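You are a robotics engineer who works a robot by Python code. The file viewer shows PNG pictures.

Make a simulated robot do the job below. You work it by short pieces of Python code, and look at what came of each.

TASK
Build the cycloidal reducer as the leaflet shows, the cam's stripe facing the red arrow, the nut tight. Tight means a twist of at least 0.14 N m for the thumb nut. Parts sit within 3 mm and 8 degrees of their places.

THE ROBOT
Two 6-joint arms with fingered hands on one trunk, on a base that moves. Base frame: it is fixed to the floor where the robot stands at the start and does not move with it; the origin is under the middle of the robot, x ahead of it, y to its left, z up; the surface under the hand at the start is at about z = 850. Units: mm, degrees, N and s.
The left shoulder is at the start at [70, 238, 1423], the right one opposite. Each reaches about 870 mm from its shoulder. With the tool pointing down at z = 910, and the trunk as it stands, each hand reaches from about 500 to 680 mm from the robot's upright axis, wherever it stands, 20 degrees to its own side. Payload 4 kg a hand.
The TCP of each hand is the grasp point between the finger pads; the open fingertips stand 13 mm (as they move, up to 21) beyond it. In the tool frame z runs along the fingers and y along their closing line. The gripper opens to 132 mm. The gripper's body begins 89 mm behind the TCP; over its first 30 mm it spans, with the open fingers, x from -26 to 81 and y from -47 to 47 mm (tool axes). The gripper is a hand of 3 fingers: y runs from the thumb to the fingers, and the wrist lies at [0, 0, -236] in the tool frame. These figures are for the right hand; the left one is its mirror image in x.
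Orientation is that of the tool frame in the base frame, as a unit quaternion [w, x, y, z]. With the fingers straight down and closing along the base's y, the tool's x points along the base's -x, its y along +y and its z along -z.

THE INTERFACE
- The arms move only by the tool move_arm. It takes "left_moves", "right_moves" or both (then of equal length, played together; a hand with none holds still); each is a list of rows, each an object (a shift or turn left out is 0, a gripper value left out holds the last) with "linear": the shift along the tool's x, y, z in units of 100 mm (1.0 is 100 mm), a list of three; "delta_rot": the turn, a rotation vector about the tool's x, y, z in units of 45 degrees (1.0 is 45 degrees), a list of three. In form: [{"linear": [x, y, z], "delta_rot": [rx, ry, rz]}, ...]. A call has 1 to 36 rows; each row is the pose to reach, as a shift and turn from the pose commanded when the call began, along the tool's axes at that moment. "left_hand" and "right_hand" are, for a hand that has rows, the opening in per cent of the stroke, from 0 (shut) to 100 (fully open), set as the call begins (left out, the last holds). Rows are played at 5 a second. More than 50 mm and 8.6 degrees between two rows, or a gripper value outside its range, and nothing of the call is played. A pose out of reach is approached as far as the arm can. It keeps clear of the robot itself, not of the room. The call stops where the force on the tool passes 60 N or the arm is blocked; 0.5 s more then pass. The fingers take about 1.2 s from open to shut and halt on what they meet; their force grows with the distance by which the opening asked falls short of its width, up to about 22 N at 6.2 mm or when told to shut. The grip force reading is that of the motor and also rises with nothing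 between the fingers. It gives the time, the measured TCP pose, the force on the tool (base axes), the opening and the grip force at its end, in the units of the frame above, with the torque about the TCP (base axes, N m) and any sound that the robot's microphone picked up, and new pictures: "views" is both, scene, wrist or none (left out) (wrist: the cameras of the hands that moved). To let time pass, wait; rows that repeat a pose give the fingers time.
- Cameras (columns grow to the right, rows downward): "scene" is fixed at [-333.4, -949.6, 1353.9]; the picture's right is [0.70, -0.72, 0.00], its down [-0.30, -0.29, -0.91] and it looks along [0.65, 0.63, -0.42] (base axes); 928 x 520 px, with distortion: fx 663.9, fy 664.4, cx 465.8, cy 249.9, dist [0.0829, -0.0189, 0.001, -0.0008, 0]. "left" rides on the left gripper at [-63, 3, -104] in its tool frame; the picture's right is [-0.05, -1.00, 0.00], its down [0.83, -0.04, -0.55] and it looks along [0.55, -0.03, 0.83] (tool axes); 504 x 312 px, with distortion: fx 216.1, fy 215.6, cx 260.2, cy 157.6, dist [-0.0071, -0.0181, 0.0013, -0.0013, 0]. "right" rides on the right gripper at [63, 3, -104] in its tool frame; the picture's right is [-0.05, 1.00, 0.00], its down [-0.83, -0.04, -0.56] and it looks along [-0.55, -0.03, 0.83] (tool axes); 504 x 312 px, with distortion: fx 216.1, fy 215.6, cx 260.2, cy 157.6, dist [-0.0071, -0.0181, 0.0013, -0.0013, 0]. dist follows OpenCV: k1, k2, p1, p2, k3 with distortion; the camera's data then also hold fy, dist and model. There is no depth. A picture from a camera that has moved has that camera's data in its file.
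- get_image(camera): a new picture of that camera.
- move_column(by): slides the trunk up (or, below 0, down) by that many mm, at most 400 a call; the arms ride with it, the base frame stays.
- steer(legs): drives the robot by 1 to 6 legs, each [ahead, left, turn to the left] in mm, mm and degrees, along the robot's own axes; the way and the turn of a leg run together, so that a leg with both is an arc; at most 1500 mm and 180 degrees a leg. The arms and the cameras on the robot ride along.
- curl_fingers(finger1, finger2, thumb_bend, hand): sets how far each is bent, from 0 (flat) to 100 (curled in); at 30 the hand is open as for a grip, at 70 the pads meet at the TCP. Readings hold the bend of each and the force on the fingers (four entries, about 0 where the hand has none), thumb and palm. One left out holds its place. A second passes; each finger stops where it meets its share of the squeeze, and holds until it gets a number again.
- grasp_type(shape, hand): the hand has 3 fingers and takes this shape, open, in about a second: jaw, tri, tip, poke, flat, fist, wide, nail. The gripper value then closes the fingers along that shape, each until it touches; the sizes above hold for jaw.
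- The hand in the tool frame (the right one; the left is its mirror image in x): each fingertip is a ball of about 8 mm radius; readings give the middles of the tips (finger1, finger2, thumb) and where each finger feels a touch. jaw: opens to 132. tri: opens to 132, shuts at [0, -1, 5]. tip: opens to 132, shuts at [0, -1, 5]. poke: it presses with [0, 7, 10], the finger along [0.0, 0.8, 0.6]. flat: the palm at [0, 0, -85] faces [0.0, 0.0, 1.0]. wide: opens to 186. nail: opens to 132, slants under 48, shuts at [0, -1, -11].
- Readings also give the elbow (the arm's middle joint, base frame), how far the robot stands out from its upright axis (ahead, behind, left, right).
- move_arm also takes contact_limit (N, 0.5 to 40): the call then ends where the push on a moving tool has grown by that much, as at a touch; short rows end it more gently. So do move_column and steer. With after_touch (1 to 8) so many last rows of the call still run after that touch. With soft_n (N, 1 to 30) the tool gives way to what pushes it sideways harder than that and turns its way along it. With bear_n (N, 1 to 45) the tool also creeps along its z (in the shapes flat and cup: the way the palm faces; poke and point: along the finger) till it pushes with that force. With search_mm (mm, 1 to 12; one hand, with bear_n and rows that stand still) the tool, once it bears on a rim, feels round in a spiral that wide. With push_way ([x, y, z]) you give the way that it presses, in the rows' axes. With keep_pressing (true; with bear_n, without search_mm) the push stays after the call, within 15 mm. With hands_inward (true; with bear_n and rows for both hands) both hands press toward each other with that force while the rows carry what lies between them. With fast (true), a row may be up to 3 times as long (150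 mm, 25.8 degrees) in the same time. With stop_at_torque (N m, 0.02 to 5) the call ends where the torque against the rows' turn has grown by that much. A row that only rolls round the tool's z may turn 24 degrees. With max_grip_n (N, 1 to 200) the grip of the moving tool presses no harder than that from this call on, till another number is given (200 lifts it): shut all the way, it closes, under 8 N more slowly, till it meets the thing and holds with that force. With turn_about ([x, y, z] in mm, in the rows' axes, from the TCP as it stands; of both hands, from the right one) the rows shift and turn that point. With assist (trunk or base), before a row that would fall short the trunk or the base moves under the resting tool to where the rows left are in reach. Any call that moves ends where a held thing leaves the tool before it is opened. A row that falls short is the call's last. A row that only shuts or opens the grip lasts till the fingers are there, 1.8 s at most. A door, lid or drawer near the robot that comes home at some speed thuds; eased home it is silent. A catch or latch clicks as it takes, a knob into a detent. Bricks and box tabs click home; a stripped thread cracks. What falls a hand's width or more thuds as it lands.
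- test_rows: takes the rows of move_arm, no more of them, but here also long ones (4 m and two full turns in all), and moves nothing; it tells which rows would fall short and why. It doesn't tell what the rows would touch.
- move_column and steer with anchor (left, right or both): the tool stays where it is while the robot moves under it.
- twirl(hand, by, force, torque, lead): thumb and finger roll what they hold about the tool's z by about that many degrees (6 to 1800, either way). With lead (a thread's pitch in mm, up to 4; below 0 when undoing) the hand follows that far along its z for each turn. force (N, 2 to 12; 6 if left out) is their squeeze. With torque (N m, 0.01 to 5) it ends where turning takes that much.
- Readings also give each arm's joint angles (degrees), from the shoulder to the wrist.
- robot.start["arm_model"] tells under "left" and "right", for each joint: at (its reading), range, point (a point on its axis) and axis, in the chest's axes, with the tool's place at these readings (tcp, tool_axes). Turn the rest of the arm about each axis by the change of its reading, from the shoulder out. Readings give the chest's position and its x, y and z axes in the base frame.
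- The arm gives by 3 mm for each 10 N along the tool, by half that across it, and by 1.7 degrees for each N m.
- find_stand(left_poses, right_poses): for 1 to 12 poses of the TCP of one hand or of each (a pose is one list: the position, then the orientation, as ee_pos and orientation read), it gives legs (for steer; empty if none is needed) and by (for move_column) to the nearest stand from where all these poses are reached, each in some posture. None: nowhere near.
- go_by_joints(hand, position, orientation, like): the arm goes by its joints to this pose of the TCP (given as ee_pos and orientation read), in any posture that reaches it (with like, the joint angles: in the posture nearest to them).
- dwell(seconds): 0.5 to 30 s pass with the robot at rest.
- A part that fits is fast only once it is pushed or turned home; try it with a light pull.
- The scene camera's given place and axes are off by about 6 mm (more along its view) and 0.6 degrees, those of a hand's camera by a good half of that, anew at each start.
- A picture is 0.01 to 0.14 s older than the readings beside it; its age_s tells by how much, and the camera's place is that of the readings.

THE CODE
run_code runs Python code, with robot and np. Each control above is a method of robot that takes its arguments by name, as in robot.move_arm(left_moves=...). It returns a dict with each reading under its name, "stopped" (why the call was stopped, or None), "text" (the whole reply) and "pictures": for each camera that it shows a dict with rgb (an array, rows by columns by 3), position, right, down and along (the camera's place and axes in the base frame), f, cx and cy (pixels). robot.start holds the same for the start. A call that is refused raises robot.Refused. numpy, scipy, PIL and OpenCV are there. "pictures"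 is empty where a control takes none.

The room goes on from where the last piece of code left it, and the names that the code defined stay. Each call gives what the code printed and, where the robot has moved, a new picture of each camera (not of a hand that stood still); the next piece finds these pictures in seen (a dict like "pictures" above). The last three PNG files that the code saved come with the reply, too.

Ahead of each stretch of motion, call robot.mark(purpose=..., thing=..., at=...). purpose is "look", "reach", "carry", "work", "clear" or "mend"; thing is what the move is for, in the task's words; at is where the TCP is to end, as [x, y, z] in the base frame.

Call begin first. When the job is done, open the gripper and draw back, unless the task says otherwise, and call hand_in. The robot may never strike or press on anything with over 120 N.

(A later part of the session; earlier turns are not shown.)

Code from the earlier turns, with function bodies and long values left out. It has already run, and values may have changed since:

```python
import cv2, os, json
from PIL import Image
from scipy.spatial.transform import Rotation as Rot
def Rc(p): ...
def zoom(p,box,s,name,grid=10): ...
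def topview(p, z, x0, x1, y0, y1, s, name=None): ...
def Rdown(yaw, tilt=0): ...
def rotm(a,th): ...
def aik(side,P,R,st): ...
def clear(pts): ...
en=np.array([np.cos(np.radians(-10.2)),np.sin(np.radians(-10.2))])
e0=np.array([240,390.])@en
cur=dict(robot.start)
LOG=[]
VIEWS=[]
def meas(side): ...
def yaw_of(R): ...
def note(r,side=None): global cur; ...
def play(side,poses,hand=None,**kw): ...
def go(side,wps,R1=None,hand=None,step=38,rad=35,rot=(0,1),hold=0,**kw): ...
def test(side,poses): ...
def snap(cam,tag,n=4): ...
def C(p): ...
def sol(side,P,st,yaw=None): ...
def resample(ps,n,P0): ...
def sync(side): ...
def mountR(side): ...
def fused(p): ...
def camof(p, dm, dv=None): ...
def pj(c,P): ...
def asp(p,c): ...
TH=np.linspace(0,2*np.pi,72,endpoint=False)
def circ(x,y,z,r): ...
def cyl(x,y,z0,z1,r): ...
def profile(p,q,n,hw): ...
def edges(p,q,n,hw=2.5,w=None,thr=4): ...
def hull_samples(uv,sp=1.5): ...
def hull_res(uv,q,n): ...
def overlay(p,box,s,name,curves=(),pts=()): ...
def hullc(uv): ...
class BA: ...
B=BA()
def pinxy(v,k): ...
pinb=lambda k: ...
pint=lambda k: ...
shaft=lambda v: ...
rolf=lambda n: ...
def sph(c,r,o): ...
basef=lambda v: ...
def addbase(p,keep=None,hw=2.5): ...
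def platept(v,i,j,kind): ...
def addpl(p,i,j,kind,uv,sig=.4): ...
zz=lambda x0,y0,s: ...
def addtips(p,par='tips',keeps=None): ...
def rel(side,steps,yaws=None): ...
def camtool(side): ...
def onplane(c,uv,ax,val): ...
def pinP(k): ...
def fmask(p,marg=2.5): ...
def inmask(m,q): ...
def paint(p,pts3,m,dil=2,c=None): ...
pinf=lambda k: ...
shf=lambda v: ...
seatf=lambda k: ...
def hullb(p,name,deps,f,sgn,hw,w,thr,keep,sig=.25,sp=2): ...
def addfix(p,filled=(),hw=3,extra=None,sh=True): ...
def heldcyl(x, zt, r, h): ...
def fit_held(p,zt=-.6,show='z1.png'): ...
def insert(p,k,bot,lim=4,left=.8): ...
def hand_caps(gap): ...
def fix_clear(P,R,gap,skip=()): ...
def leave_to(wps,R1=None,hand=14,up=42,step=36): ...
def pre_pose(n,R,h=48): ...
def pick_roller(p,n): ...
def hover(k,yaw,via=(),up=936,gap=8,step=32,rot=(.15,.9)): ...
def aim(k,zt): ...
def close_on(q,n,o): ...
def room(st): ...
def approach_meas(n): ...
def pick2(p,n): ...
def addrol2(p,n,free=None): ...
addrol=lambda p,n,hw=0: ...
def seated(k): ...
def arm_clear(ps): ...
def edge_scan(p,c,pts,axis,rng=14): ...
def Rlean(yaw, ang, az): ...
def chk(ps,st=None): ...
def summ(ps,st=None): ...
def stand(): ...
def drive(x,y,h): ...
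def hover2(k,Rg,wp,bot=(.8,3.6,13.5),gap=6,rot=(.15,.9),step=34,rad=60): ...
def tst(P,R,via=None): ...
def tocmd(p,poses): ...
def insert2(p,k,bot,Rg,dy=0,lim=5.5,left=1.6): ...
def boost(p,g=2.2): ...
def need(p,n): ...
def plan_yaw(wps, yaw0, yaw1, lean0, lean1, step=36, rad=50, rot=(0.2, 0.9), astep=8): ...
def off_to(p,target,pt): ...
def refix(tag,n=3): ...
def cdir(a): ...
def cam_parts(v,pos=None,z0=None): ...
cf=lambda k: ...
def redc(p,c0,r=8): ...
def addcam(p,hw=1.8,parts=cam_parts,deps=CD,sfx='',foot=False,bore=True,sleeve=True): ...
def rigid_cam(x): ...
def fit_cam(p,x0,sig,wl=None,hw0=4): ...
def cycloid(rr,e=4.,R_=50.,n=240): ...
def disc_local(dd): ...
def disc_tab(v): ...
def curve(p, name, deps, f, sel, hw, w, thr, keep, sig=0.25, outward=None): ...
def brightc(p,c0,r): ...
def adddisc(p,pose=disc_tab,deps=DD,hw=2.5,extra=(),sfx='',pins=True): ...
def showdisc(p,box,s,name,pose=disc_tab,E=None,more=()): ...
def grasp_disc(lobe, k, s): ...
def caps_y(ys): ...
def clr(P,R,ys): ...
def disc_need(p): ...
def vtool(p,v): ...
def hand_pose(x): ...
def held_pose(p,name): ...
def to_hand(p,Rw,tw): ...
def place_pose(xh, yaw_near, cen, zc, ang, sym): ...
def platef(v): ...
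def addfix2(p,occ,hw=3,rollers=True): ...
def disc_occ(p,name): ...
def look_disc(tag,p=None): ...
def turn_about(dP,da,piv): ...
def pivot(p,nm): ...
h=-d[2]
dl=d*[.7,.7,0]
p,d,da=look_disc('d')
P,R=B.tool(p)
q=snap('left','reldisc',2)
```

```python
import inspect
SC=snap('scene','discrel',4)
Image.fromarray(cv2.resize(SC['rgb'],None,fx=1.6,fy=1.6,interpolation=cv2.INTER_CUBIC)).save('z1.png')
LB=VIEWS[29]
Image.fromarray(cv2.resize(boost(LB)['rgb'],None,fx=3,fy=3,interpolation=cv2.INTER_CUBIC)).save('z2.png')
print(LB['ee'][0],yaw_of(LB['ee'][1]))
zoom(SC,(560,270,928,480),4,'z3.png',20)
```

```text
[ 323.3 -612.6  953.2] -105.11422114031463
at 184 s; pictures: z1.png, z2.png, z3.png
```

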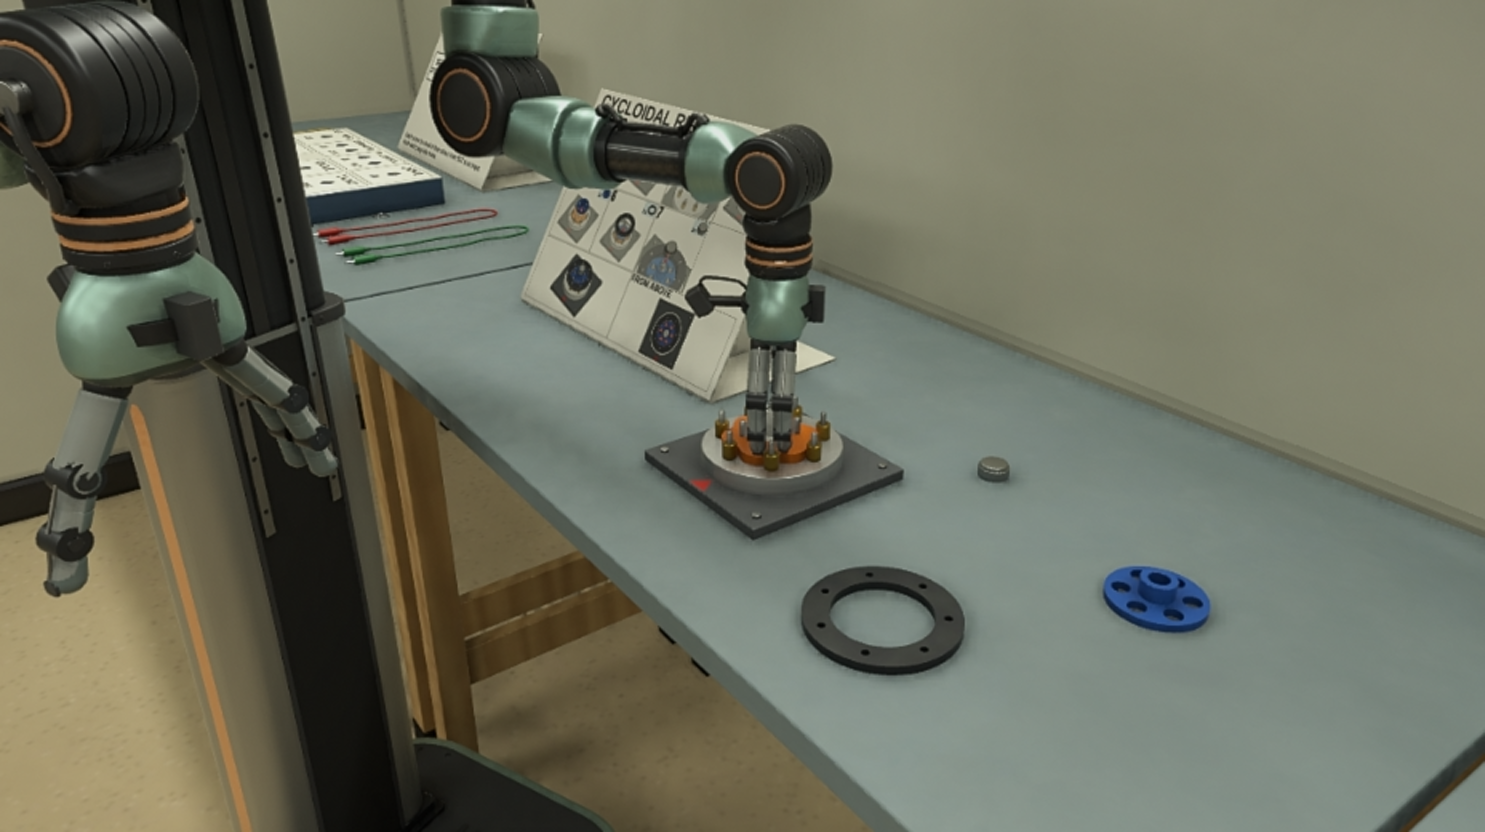

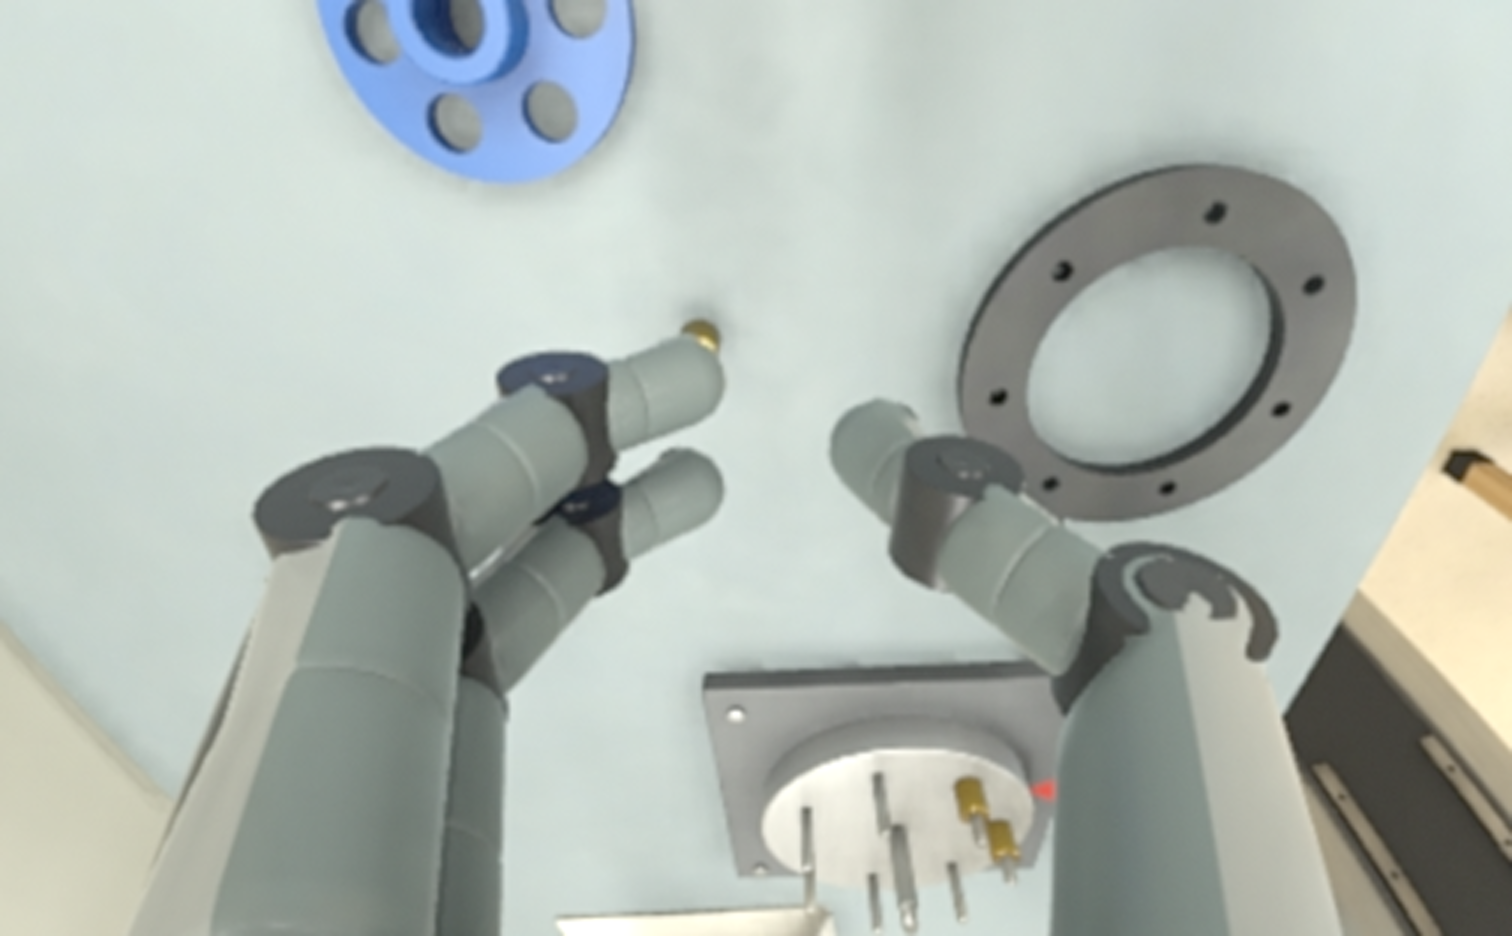

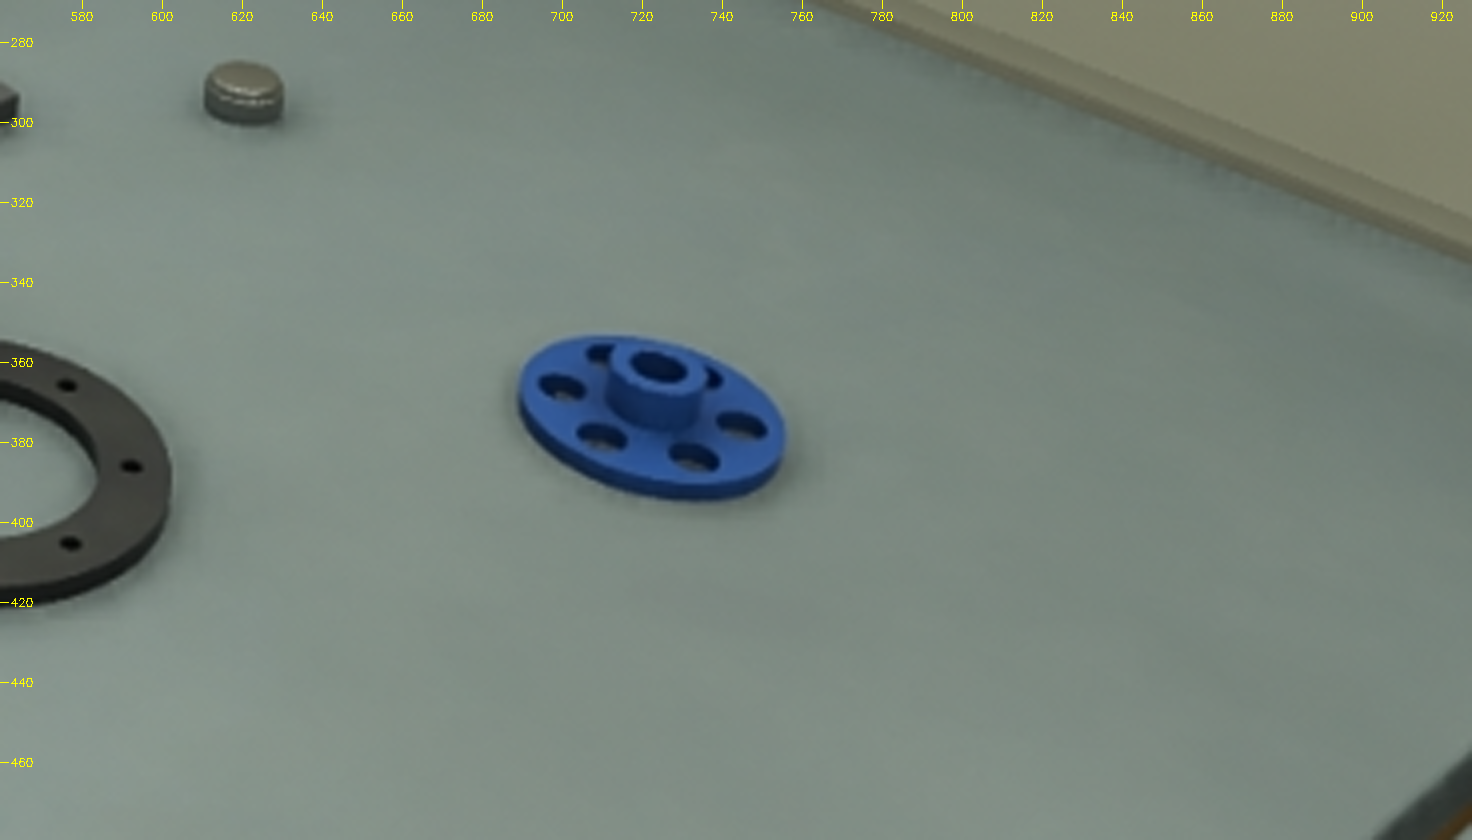

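```python
B.par('bp',[380,-699,0],[30,30,100]);B.par('bd',[38,5,26,7.2,14,20,8.1],[3,2,.5,1,2,3,1])
B.par('gp',[207,-565,0],[30,30,100]);B.par('gd',[62,40,6,50,3.3],[4,4,3,.3,.6])
def blue_local(d): # z=0 bottom face
    hc=np.array([d[2]*cdir(60*k) for k in range(6)])
    return dict(rim=circ(0,0,d[1],d[0]),foot=circ(0,0,0,d[0]),body=cyl(0,0,0,d[1],d[0]),holes=[circ(*c,d[1],d[3]) for c in hc],holeb=[circ(*c,0,d[3]) for c in hc],hubtop=circ(0,0,d[5],d[4]),hubfoot=circ(0,0,d[1],d[4]),hub=cyl(0,0,d[1],d[5],d[4]),bore=circ(0,0,d[5],d[6]),boreb=circ(0,0,0,d[6]))
def blue_tab(v): return rotm([0,0,1],np.radians(v['bp'][2])),np.r_[v['bp'][:2],v['zT']]
def ring_local(d):
    hc=np.array([d[3]*cdir(360/7*k) for k in range(7)])
    return dict(rim=circ(0,0,d[2],d[0]),foot=circ(0,0,0,d[0]),body=cyl(0,0,0,d[2],d[0]),inner=circ(0,0,d[2],d[1]),innerb=circ(0,0,0,d[1]),holes=[circ(*c,d[2],d[4]) for c in hc],hc=np.c_[hc,np.full(7,d[2])])
def ring_tab(v): return rotm([0,0,1],np.radians(v['gp'][2])),np.r_[v['gp'][:2],v['zT']]
cs=B.cam(SC);zT=B.v['zT'][0]
for uv in [(700,366.3),(710,378.7),(733,383.8),(745,375.8)]: print(onplane(cs,uv,2,zT+5).round(1))
print(onplane(cs,(724.3,361),2,zT+20).round(1))
cl=B.cam(LB)
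for uv in [(455/3,122/3),(550/3,111/3)]: print(onplane(cl,uv,2,zT+5).round(1))
print()
for uv in [(1215,212),(1313,285),(1281,409),(1167,489),(1051,484),(997,397),(1063,271)]: print(onplane(cl,(uv[0]/3-.33,uv[1]/3-.33),2,zT+6).round(1))
for uv in [(576,365.8),(592.3,386),(577,405.3)]: print(onplane(cs,uv,2,zT+6).round(1))
# which views see them
for i,p in enumerate(VIEWS):
    if p['cam']=='scene': continue
    c=B.cam(p);o=[]
    for nm,X in (('blue',[380,-699,860]),('ring',[207,-565,856]),('nut',[467,-495,860])):
        d=(np.array(X)-c[0])@c[1].T
        if d[2]>30 and np.hypot(*d[:2])/d[2]<1.4:
            uv=pj(c,X)
            if 5<uv[0]<499 and 5<uv[1]<307: o.append((nm,uv.round().astype(int).tolist(),round(np.linalg.norm(d))))
    if o and (B.vi(p) in [d for ob in B.obs for d in ob[2]]): print(i,p['tag'],p['cam'],o)
```

```text
[ 374.6 -670.5  855.7]
[ 359.1 -691.3  855.7]
[ 369.2 -715.4  855.7]
[ 395.3 -718.6  855.7]
[ 385.2 -694.6  870.7]
[ 398.5 -673.2  855.7]
[ 372.7 -669.9  855.7]

[ 197.1 -606.7  856.7]
[ 163.8 -578.2  856.7]
[ 165.2 -534.4  856.7]
[ 200.5 -507.8  856.7]
[ 242.7 -519.3  856.7]
[ 260.8 -559.6  856.7]
[ 240.  -598.2  856.7]
[ 262.8 -560.   856.7]
[ 242.8 -598.6  856.7]
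[ 199.8 -607.   856.7]
1 start right [('blue', [66, 134], 353), ('nut', [240, 182], 305)]
3 up right [('blue', [98, 115], 396), ('nut', [243, 158], 356)]
6 tuck right [('blue', [8, 155], 522), ('ring', [22, 24], 398), ('nut', [146, 191], 426)]
29 beta1 left [('ring', [388, 116], 245), ('nut', [169, 209], 303)]
30 preA left [('ring', [452, 136], 216), ('nut', [155, 229], 248)]
31 atA left [('ring', [490, 168], 196), ('nut', [140, 265], 232)]
35 preB left [('nut', [355, 167], 185)]
36 atB left [('nut', [375, 195], 161)]
47 nutview left [('nut', [351, 77], 213)]
68 hov6 left [('blue', [391, 297], 489), ('ring', [269, 272], 387), ('nut', [468, 214], 330)]
69 re6 left [('blue', [391, 298], 492), ('ring', [270, 274], 389), ('nut', [468, 216], 332)]
76 hovcam left [('blue', [490, 212], 440), ('ring', [332, 231], 369)]
78 recam left [('blue', [488, 216], 441), ('ring', [330, 234], 372)]
79 incam left [('blue', [493, 222], 435), ('ring', [332, 240], 365)]
81 incam2 left [('blue', [493, 221], 436), ('ring', [332, 240], 365)]
82 incam3 left [('ring', [338, 264], 349)]
84 camset left [('blue', [289, 279], 463), ('ring', [180, 234], 374), ('nut', [361, 197], 320)]
89 hovdisc left [('blue', [149, 283], 454), ('ring', [57, 183], 338), ('nut', [269, 246], 327)]
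91 b left [('blue', [141, 299], 446), ('ring', [37, 199], 327), ('nut', [267, 263], 314)]
92 c left [('blue', [142, 300], 445), ('ring', [38, 199], 325), ('nut', [269, 264], 313)]
93 d left [('ring', [26, 209], 318), ('nut', [268, 275], 306)]
at 184 s; pictures: none, as the robot has not moved
```

```python
B.v['bp'][:]=[383.5,-695,116];B.v['gp'][:]=[210.5,-557.5,np.degrees(np.arctan2(-559.6+557.5,260.8-210.5))]
BD=['bp','bd','zT'];GD=['gp','gd','zT']
def mkF(loc,dn,pose):
    def F(key,k=None):
        def f(v):
            R_,t_=pose(v);X=loc(v[dn])[key];X=X if k is None else X[k];return X@R_.T+t_
        return f
    return F
def basemask(p,extra=()):
    m=np.zeros(p['rgb'].shape[:2],np.uint8) if p['cam']=='scene' else fmask(p).copy()
    for x in extra: m=paint(p,x,m,2)
    return m
def addblue(p,pose=blue_tab,deps=BD,hw=2.5,extra=(),sfx='',sig=.3,outline=True):
    c=B.cam(p);m=basemask(p,extra);F=mkF(blue_local,'bd',pose);v=B.v
    mh=paint(p,F('hub')(v),m,1,c);E=[]
    if outline: E.append(B.hull(p,'bout'+sfx,deps,F('body'),hw,None,4,lambda q,n:~inmask(mh,q),sig=sig))
    for k in range(6):
        E.append(curve(p,'bh%d'%k+sfx,deps,F('holes',k),slice(0,None,3),hw,(.3,0,-.7),4,lambda q,n:~inmask(mh,q),sig=sig))
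    E.append(curve(p,'bbore'+sfx,deps,F('bore'),slice(0,None,3),hw,(0,-.3,-.7),4,lambda q,n:~inmask(m,q),sig=sig))
    ctr=pj(c,F('hubtop')(v).mean(0));dn=pj(c,F('hubfoot')(v).mean(0))-ctr;dn/=np.linalg.norm(dn)
    E.append(curve(p,'bhub'+sfx,deps,F('hubtop'),slice(0,None,2),min(hw,2),(0,.3,.7),3,lambda q,n:~inmask(m,q)&(n@dn>.3),sig=sig*1.5))
    return np.concatenate(E)
def showblue(p,box,s,name,pose=blue_tab,E=None,more=()):
    c=B.cam(p);F=mkF(blue_local,'bd',pose);v=B.v
    overlay(p,box,s,name,[pj(c,F(k)(v)) for k in('rim','foot','hubtop','hubfoot','bore')]+[pj(c,F('holes',k)(v)) for k in range(6)]+list(more),[] if E is None else [E])
def darkc(p,c0,r):
    f=p['f32'].mean(2);yy,xx=np.mgrid[:f.shape[0],:f.shape[1]];c=np.array(c0,float)
    for rr in (r*2,r*1.6,r*1.5):
        d=np.hypot(xx-c[0],yy-c[1]);m=d<rr;bg=np.median(f[(d>rr)&(d<rr+1.5)]);w=np.maximum(np.abs(bg-f)-.15*bg,0)*m
        if w.sum()<=0: return None
        w=np.minimum(w,.45*bg);c=np.array([(w*xx).sum(),(w*yy).sum()])/w.sum()
    return c
def addring(p,pose=ring_tab,deps=GD,hw=2.5,extra=(),sfx='',sig=.3,outline=True,inner=True,holes=True):
    c=B.cam(p);m=basemask(p,extra);F=mkF(ring_local,'gd',pose);v=B.v;E=[]
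    if outline: E.append(B.hull(p,'gout'+sfx,deps,F('body'),hw,(-.33,-.33,-.33),6,lambda q,n:~inmask(m,q),sig=sig))
    if inner:
        X=F('inner')(v);ctr=X.mean(0);near=np.where(((X-ctr)*(c[0]-X)).sum(1)/np.linalg.norm(c[0]-X,axis=1)/v['gd'][1]>.03)[0]
        if len(near)>3: E.append(curve(p,'gin'+sfx,deps,F('inner'),near,hw,(.33,.33,.33),6,lambda q,n:~inmask(m,q),sig=sig))
        far=np.where(((X-ctr)*(c[0]-X)).sum(1)/np.linalg.norm(c[0]-X,axis=1)/v['gd'][1]<-.25)[0]
        if len(far)>3: E.append(curve(p,'ginb'+sfx,deps,F('innerb'),far,hw,(.33,.33,.33),6,lambda q,n:~inmask(m,q),sig=sig*1.5))
    if holes:
        md=cv2.dilate(m,np.ones((7,7),np.uint8));H,W=m.shape
        for k in range(7):
            X=F('hc',k)(v);uv=pj(c,X);rr=v['gd'][4]*c[2][0,0]/((X-c[0])@c[1][2])
            if 8<uv[0]<W-8 and 8<uv[1]<H-8 and not inmask(md,uv[None])[0]:
                cc=darkc(p,uv,max(rr,1.8))
                if cc is not None: B.obs=[o for o in B.obs if not(o[0] is p and o[1]=='gh%d'%k+sfx)];B.pt(p,'gh%d'%k+sfx,deps,F('hc',k),cc,.35);E.append(cc[None])
    return np.concatenate(E)
def showring(p,box,s,name,pose=ring_tab,E=None,more=()):
    c=B.cam(p);F=mkF(ring_local,'gd',pose);v=B.v
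    overlay(p,box,s,name,[pj(c,F(k)(v)) for k in('rim','foot','inner')]+[pj(c,F('holes',k)(v)) for k in range(7)]+list(more),[] if E is None else [E])
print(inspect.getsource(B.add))
for hw in (4,3,2):
    E1=addblue(SC,hw=min(hw,2.5));E2=addblue(LB,hw=hw+1);G1=addring(SC,hw=hw);G2=addring(LB,hw=hw+1);G3=addring(VIEWS[30],hw=hw+1);G4=addring(VIEWS[84],hw=hw)
    B.solve(['bp','bd','gp','gd'],it=4)
B.show('bp','bd','gp','gd')
showblue(SC,(680,345,765,400),12,'z1.png',E=E1);showblue(LB,(95,0,225,70),9,'z2.png',E=E2);showring(LB,(310,45,465,185),6,'z3.png',E=G2)
```

```text
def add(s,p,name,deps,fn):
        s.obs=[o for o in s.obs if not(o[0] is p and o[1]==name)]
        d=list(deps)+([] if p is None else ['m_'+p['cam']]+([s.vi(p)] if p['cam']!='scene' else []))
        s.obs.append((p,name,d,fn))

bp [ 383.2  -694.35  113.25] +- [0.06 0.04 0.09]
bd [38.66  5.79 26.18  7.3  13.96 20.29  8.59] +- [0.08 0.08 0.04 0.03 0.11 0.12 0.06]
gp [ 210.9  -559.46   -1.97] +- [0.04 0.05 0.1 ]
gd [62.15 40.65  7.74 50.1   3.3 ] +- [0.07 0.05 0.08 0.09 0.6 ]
at 184 s; pictures: z1.png, z2.png, z3.png
```

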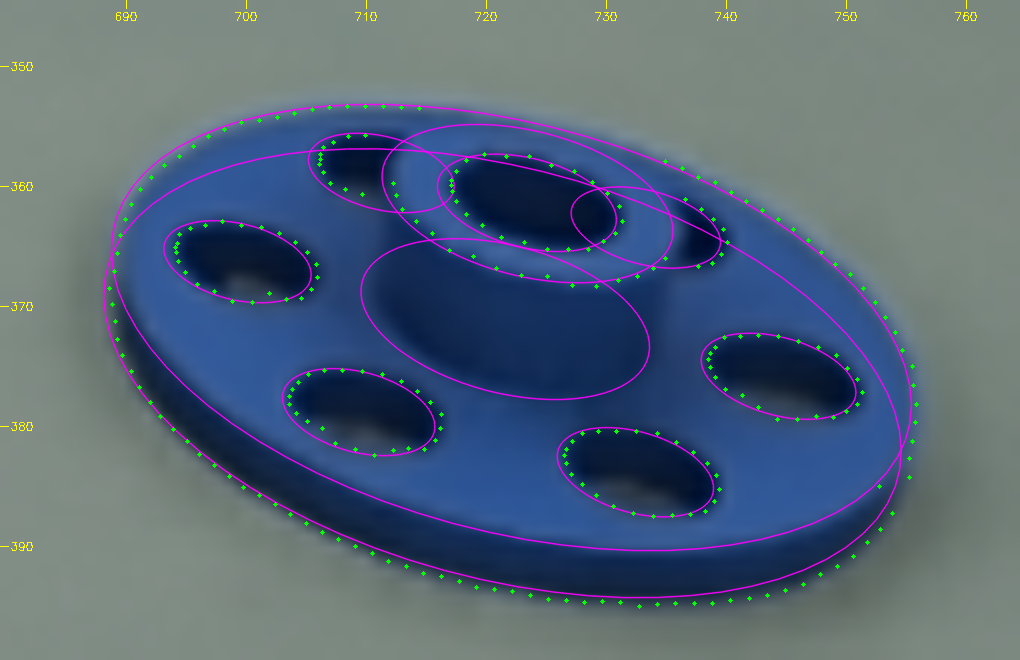

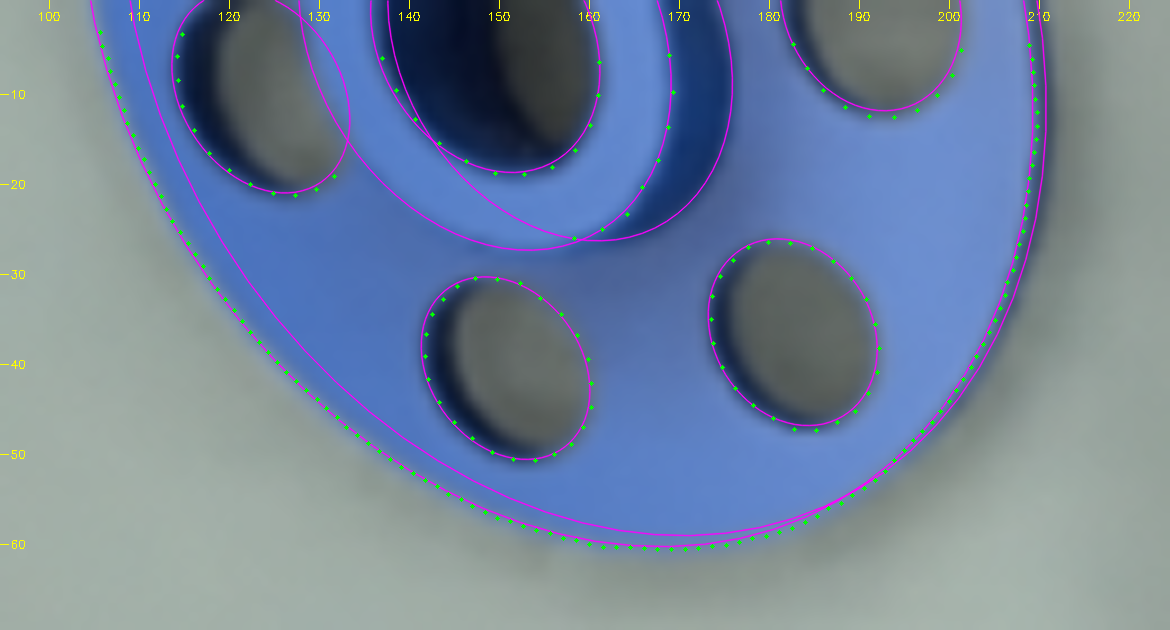

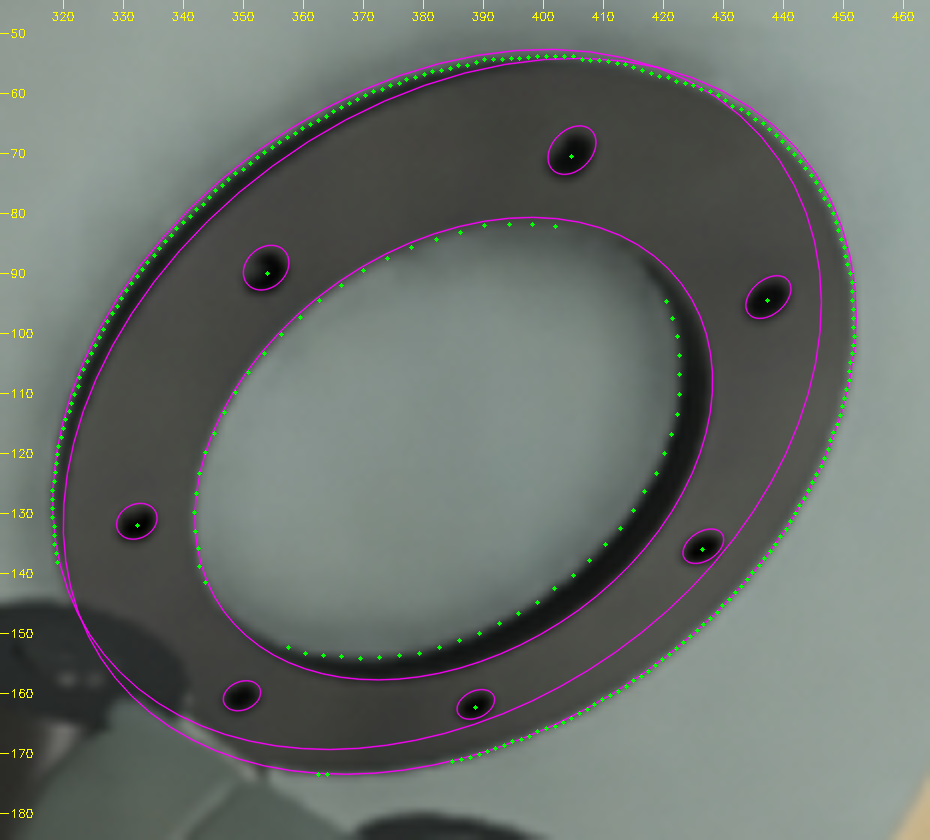

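```python
B.solve(it=3);B.show('bp','bd','gp','gd','fx','fd','zT','dd','cd','m_scene','m_left')
a0=B.v['fx'][2];FC=B.v['fx'][:2].copy();DC=FC+3.45*cdir(a0)
DP=np.array([DC+26*cdir(a0+30+60*k) for k in range(6)])
def hubclr(yaw,zc,rh=13.9):
    r=rh+8-.4;R=Rdown(yaw)[:2,:2]
    T=np.array([[-12,np.sqrt(r*r-144)],[12,np.sqrt(r*r-144)],[0,-r]])@R.T+FC
    d=np.linalg.norm(T[:,None]-DP[None],axis=2).min(1)
    # pin with 1 mm chamfer
    return np.minimum(np.hypot(np.maximum(d-3.4,0),max(zc-14,0)),np.hypot(np.maximum(d-2.4,0),max(zc-15,0)))-8
for zc in (15,17,18.5,19.5):
    o=sorted([(round(hubclr(y,zc).min(),2),y) for y in range(-180,180,2)],reverse=True)[:8];print(zc,o)
```

```text
bp [ 383.47 -694.88  113.08] +- [0.33 0.28 0.09]
bd [38.57  6.38 26.03  7.25 13.68 20.9   8.34] +- [0.1  0.18 0.05 0.03 0.11 0.19 0.06]
gp [ 211.25 -559.71   -1.84] +- [0.2  0.25 0.1 ]
gd [62.07 40.56  7.69 50.09  3.3 ] +- [0.09 0.07 0.12 0.09 0.6 ]
fx [ 323.82 -337.71  170.9 ] +- [0.11 0.11 0.03]
fd [49.99 29.61 56.77 75.1  67.45  2.83] +- [0.05 0.17 0.22 0.4  0.08 0.04]
zT [850.76] +- [0.24]
dd [ 3.45  7.38  9.69 14.19 26.02  3.39 14.93] +- [0.02 0.06 0.23 0.02 0.04 0.01 0.1 ]
cd [ 4.07 14.01  7.79  7.74 36.04  5.34  5.69] +- [0.16 0.08 0.36 0.07 0.37 0.06 0.34]
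m_scene [-0.72 -3.23 -6.65  1.02  0.26  0.15] +- [0.75 0.54 0.68 0.03 0.04 0.02]
m_left [ 0.81 -1.57  6.24 -0.01 -0.01 -0.17] +- [0.12 0.16 0.2  0.03 0.03 0.03]
15 [(np.float64(-1.47), 156), (np.float64(-1.49), -58), (np.float64(-1.53), 6), (np.float64(-1.55), -140), (np.float64(-1.56), -142), (np.float64(-1.58), 4), (np.float64(-1.63), -56), (np.float64(-1.65), 158)]
17 [(np.float64(-0.89), 156), (np.float64(-0.9), -58), (np.float64(-0.94), 6), (np.float64(-0.95), -140), (np.float64(-0.96), -142), (np.float64(-0.99), 4), (np.float64(-1.03), -56), (np.float64(-1.05), 158)]
18.5 [(np.float64(-0.13), 156), (np.float64(-0.15), -58), (np.float64(-0.18), 6), (np.float64(-0.2), -140), (np.float64(-0.2), -142), (np.float64(-0.22), 4), (np.float64(-0.26), -56), (np.float64(-0.28), 158)]
19.5 [(np.float64(0.48), 156), (np.float64(0.46), -58), (np.float64(0.43), 6), (np.float64(0.42), -140), (np.float64(0.41), -142), (np.float64(0.39), 4), (np.float64(0.36), -56), (np.float64(0.34), 158)]
at 184 s; pictures: none, as the robot has not moved
```

```python
print(e0,en)
T=[(383.5,-695,873),(383.5,-695,960),(323.8,-337.7,900),(323.8,-337.7,975),(211,-560,863),(211,-560,960),(467,-495,863),(467,-495,950)]
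def score(st):
    out=[]
    for P in T:
        so=[(j,pp) for j,m,pp in aik('left',P,Rdown(st[2]-40),st) if j[1]<88 and j[5]<0]
        if not so: return None
        j,pp=so[0];out.append((clear(pp),j[0]+66,j[1]+8,85-j[1],j[3]-14,144-j[3],115-abs(j[5])))
    return np.min(out,0)
res=[]
for h in range(-100,-19,10):
  for x in range(-260,60,30):
    for y in range(-520,-60,40):
      st=np.array([x,y,h,1485.]);rm=room(st[:3])
      if min(rm)<25: continue
      for z in (1485,1440):
        st[3]=z;s=score(st)
        if s is not None: res.append((min(s[0]-70,s[1:].min()),x,y,h,z,s.round().tolist(),np.round(rm).tolist()))
res.sort(reverse=True)
for r in res[:25]: print(r)
for h in range(-100,-19,10):
    print([r for r in res if r[3]==h][:1])
print([ (l['time_s'],l['robot x, y, heading']) for i,l in enumerate(LOG) if 'robot x, y, heading' in l and (i==0 or np.abs(np.array(l['robot x, y, heading'])-LOG[i-1].get('robot x, y, heading',l['robot x, y, heading'])).max()>15)])
```

```text
167.14389718798054 [ 0.98419561 -0.17708474]
(np.float64(8.33676930962423), 10, -120, -100, 1485, [137.0, 8.0, 13.0, 22.0, 26.0, 11.0, 14.0], [32.0, 233.0])
(np.float64(6.936558550844154), -50, -160, -90, 1485, [158.0, 7.0, 11.0, 14.0, 14.0, 14.0, 14.0], [95.0, 248.0])
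(np.float64(6.610054295787592), -200, -520, -40, 1485, [191.0, 28.0, 7.0, 15.0, 25.0, 30.0, 14.0], [268.0, 698.0])
(np.float64(6.389120385737584), -20, -120, -90, 1440, [120.0, 19.0, 6.0, 19.0, 17.0, 8.0, 7.0], [73.0, 200.0])
(np.float64(6.3607345523073775), -20, -160, -90, 1485, [143.0, 14.0, 6.0, 32.0, 22.0, 12.0, 14.0], [66.0, 239.0])
(np.float64(6.065294866137506), -260, -520, -40, 1440, [191.0, 34.0, 12.0, 7.0, 10.0, 32.0, 6.0], [327.0, 736.0])
(np.float64(3.8127147252349687), -230, -480, -40, 1440, [191.0, 41.0, 4.0, 18.0, 9.0, 32.0, 6.0], [305.0, 686.0])
(np.float64(2.9250461663534253), -20, -200, -90, 1485, [144.0, 3.0, 6.0, 25.0, 40.0, 10.0, 14.0], [59.0, 278.0])
(np.float64(1.3483701216257487), -200, -440, -50, 1485, [191.0, 15.0, 8.0, 1.0, 15.0, 32.0, 14.0], [262.0, 602.0])
(np.float64(1.072214277112522), -170, -520, -40, 1485, [191.0, 20.0, 1.0, 9.0, 36.0, 27.0, 15.0], [238.0, 679.0])
(np.float64(0.4649305223435647), -110, -280, -70, 1485, [191.0, 12.0, 0.0, 14.0, 21.0, 18.0, 14.0], [164.0, 370.0])
(np.float64(0.36538366325061133), 10, -120, -90, 1440, [105.0, 25.0, 0.0, 38.0, 23.0, 6.0, 7.0], [43.0, 193.0])
(np.float64(0.19271463255228127), 10, -160, -90, 1485, [129.0, 18.0, 0.0, 38.0, 28.0, 10.0, 14.0], [36.0, 233.0])
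(np.float64(-0.9375484472008679), -50, -240, -80, 1485, [163.0, 8.0, -1.0, 25.0, 36.0, 11.0, 15.0], [95.0, 303.0])
(np.float64(-1.0116460262911176), 10, -160, -90, 1440, [99.0, 14.0, -1.0, 28.0, 42.0, 2.0, 6.0], [36.0, 233.0])
(np.float64(-1.0635869502407331), 10, -200, -90, 1485, [130.0, 8.0, -1.0, 31.0, 44.0, 8.0, 15.0], [29.0, 273.0])
(np.float64(-1.1292417030990407), -50, -200, -80, 1485, [158.0, 20.0, -1.0, 36.0, 15.0, 14.0, 15.0], [102.0, 267.0])
(np.float64(-1.898902841830477), -200, -480, -40, 1440, [191.0, 33.0, -2.0, 11.0, 27.0, 28.0, 6.0], [275.0, 667.0])
(np.float64(-2.323077834524952), -50, -160, -80, 1440, [138.0, 28.0, -2.0, 32.0, 6.0, 10.0, 8.0], [109.0, 232.0])
(np.float64(-2.535988792805682), -50, -200, -80, 1440, [134.0, 11.0, -3.0, 7.0, 34.0, 6.0, 7.0], [102.0, 267.0])
(np.float64(-2.5943567769130027), -110, -240, -70, 1440, [181.0, 15.0, -3.0, -1.0, 17.0, 13.0, 7.0], [171.0, 339.0])
(np.float64(-5.377778807944793), -140, -520, -40, 1485, [191.0, 11.0, -5.0, -0.0, 44.0, 24.0, 18.0], [209.0, 659.0])
(np.float64(-5.992755191882793), -170, -480, -40, 1485, [191.0, 34.0, -6.0, 27.0, 21.0, 30.0, 16.0], [245.0, 648.0])
(np.float64(-6.375192839507207), -80, -280, -70, 1485, [183.0, 15.0, -6.0, 27.0, 29.0, 14.0, 16.0], [134.0, 352.0])
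(np.float64(-7.31541172911156), -20, -200, -80, 1485, [145.0, 22.0, -7.0, 48.0, 22.0, 12.0, 16.0], [73.0, 254.0])
[(np.float64(8.33676930962423), 10, -120, -100, 1485, [137.0, 8.0, 13.0, 22.0, 26.0, 11.0, 14.0], [32.0, 233.0])]
[(np.float64(6.936558550844154), -50, -160, -90, 1485, [158.0, 7.0, 11.0, 14.0, 14.0, 14.0, 14.0], [95.0, 248.0])]
[(np.float64(-0.9375484472008679), -50, -240, -80, 1485, [163.0, 8.0, -1.0, 25.0, 36.0, 11.0, 15.0], [95.0, 303.0])]
[(np.float64(0.4649305223435647), -110, -280, -70, 1485, [191.0, 12.0, 0.0, 14.0, 21.0, 18.0, 14.0], [164.0, 370.0])]
[(np.float64(-7.9431454330378415), -110, -360, -60, 1485, [191.0, 10.0, -8.0, 12.0, 36.0, 17.0, 17.0], [168.0, 450.0])]
[(np.float64(1.3483701216257487), -200, -440, -50, 1485, [191.0, 15.0, 8.0, 1.0, 15.0, 32.0, 14.0], [262.0, 602.0])]
[(np.float64(6.610054295787592), -200, -520, -40, 1485, [191.0, 28.0, 7.0, 15.0, 25.0, 30.0, 14.0], [268.0, 698.0])]
[(np.float64(-9.719316757376362), -200, -520, -30, 1440, [191.0, 54.0, -10.0, 37.0, 16.0, 31.0, 8.0], [288.0, 713.0])]
[]
[(1.3, [1.9, 1.4, 0.1]), (9.4, [-82.8, 56.4, -79.6]), (38.7, [-39.3, -173.2, -79.6]), (89.2, [37.7, -1.8, -76.5])]
at 184 s; pictures: none, as the robot has not moved
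```

```python
robot.mark(purpose='clear',thing='cycloid disc',at=[324.8,-340.4,962])
play('left',rel('left',[(0,0,z) for z in (3,8,16,28,42,52,58)]))
PD=snap('left','discset',5);SD=snap('scene','discset',6)
Image.fromarray(cv2.resize(boost(PD)['rgb'],None,fx=3,fy=3,interpolation=cv2.INTER_CUBIC)).save('z1.png')
zoom(SD,(425,235,545,315),11,'z2.png')
```

```text
t=185.7 left pos [ 323.5 -342.4  962.5] cmd [ 324.8 -340.4  962. ] yaw 126.6 tilt [0.  0.3] F [0.4, -0.1, -0.4] T [-0.01, -0.03, 0.0] gap 66.8 gf 0.1 ff [0.0, 0.0, 0.1, 0.0, 0.1, 0.0] stop None
  | left joints allow a turn about the tool's z of: [100.0, -240.0]
at 186 s; pictures: scene, left, z1.png, z2.png
```

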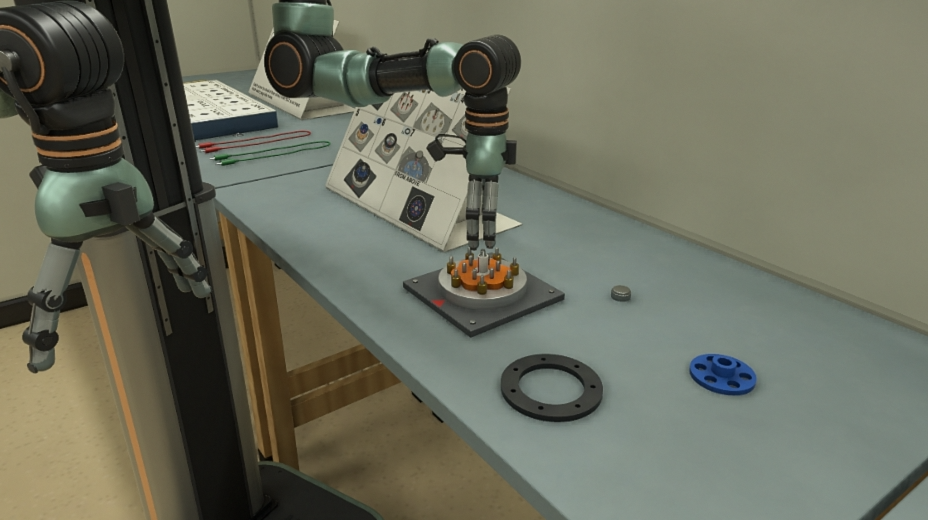

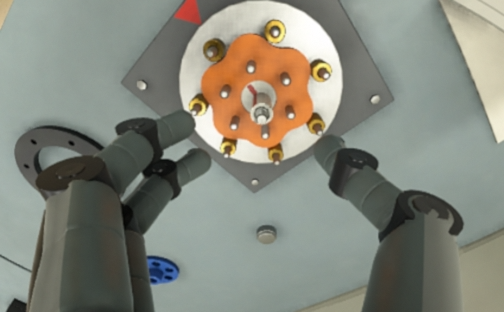

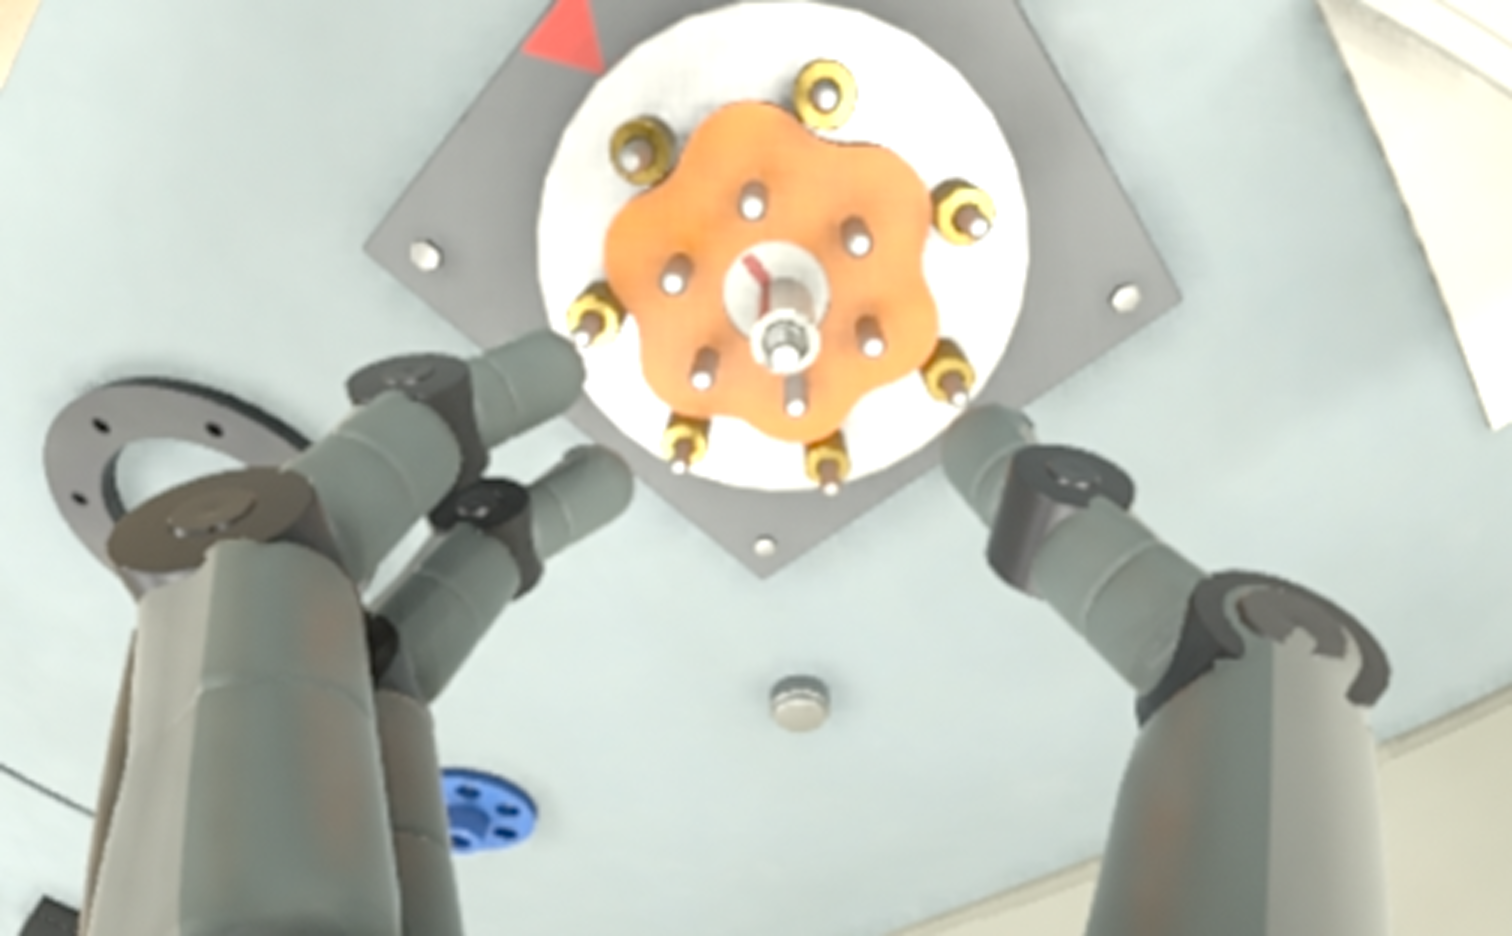

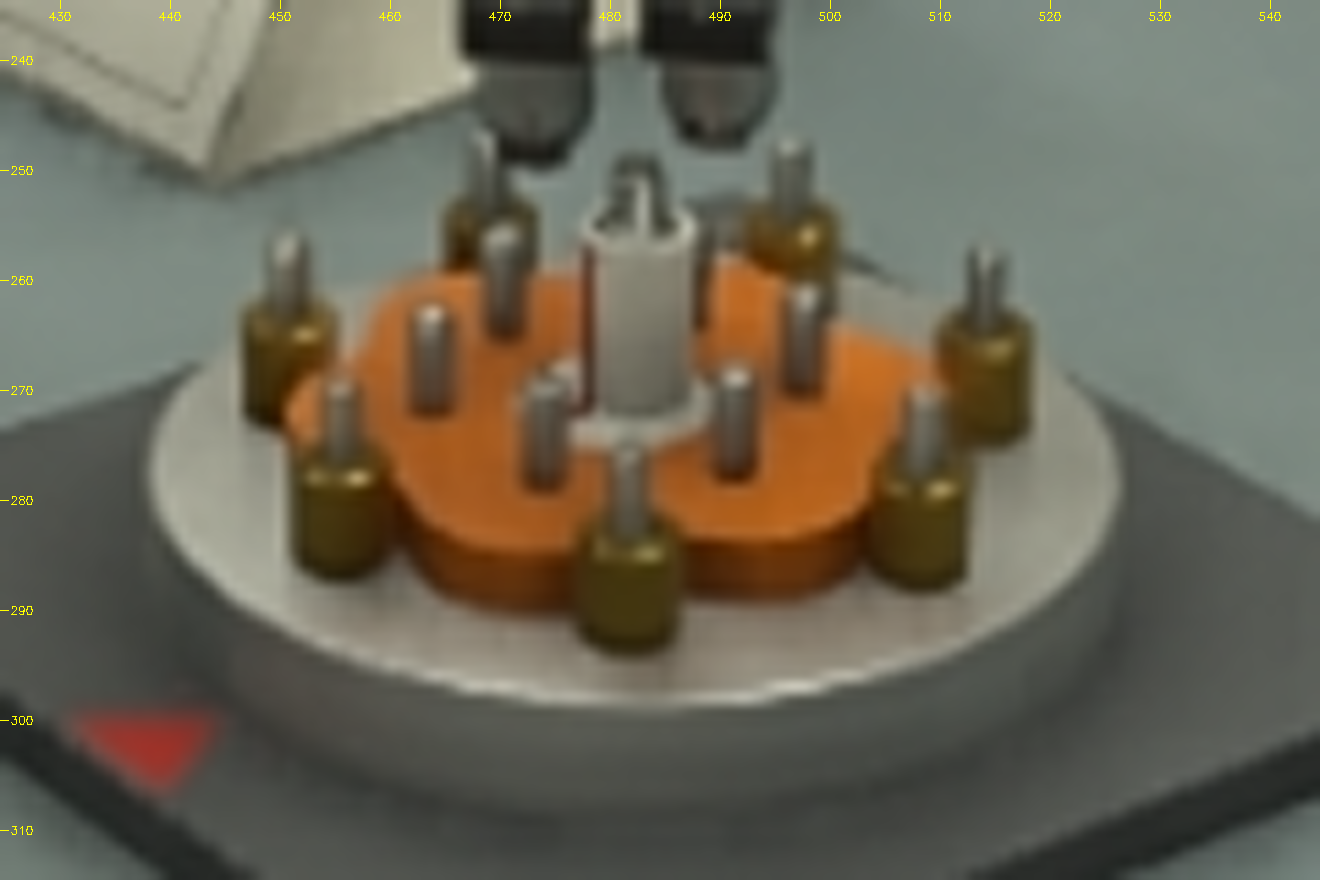

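```python
zb=B.v['zT'][0]+B.v['fd'][1]
B.par('dw',[*DC,zb+9.7,0,0,a0+30],[3,3,3,3,3,5])
def world_pose(nm): return lambda v:(Rot.from_rotvec(np.radians([v[nm][3],v[nm][4],0])).as_matrix()@rotm([0,0,1],np.radians(v[nm][5])),v[nm][:3].copy())
def wocc(pose):
    Rr,t=pose(B.v);g=disc_local(B.v['dd']);A=g['prof']@Rr.T+t;F=g['foot']@Rr.T+t;out=[]
    for k in range(12): i=np.arange(k*20,k*20+21)%240;out.append(np.r_[A[i],F[i],t[None]])
    return out+[x@Rr.T+t for x in g['pinb']]
sleeve=cyl(*FC,zb+9,zb+46,8)
for hw in (4,3,2):
    E1=adddisc(PD,world_pose('dw'),['dw','dd'],min(hw,3),extra=[sleeve]+[seatf(k)(B.v)[len(TH):] for k in range(0)]);E2=addfix2(PD,wocc(world_pose('dw'))+[sleeve],hw)
    B.solve(['dw',B.vi(PD),'b'+B.vi(PD)],it=4)
B.show('dw',B.vi(PD));print('expected',DC,zb+B.v['dd'][2],a0+30)
showdisc(PD,(170,0,350,170),6,'z1.png',world_pose('dw'),np.r_[E1,E2])
c=B.cam(PD);s=redc(PD,(251.5,89),3.5);X=onplane(c,s,2,zb+10);print('stripe',X,np.degrees(np.arctan2(*(X[:2]-FC)[::-1])))
topview(asp(PD,c),zb+10,295,355,-368,-308,14,'z2.png');
showdisc(SD,(425,235,545,315),11,'z3.png',world_pose('dw'))
```

```text
dw [ 3.2071e+02 -3.3700e+02  8.9067e+02 -2.5000e-01  6.0000e-02  2.0110e+02] +- [0.08 0.08 0.26 0.28 0.28 0.12]
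v96 [-0.15  0.75 -1.17 -0.02 -0.03  0.05] +- [0.11 0.11 0.14 0.06 0.06 0.05]
expected [ 320.41789471 -337.16397464] 890.0597794611899 200.89833106692305
stripe [ 311.86706667 -334.71055277  890.36654911] 165.91948340119188
at 186 s; pictures: z1.png, z2.png, z3.png
```

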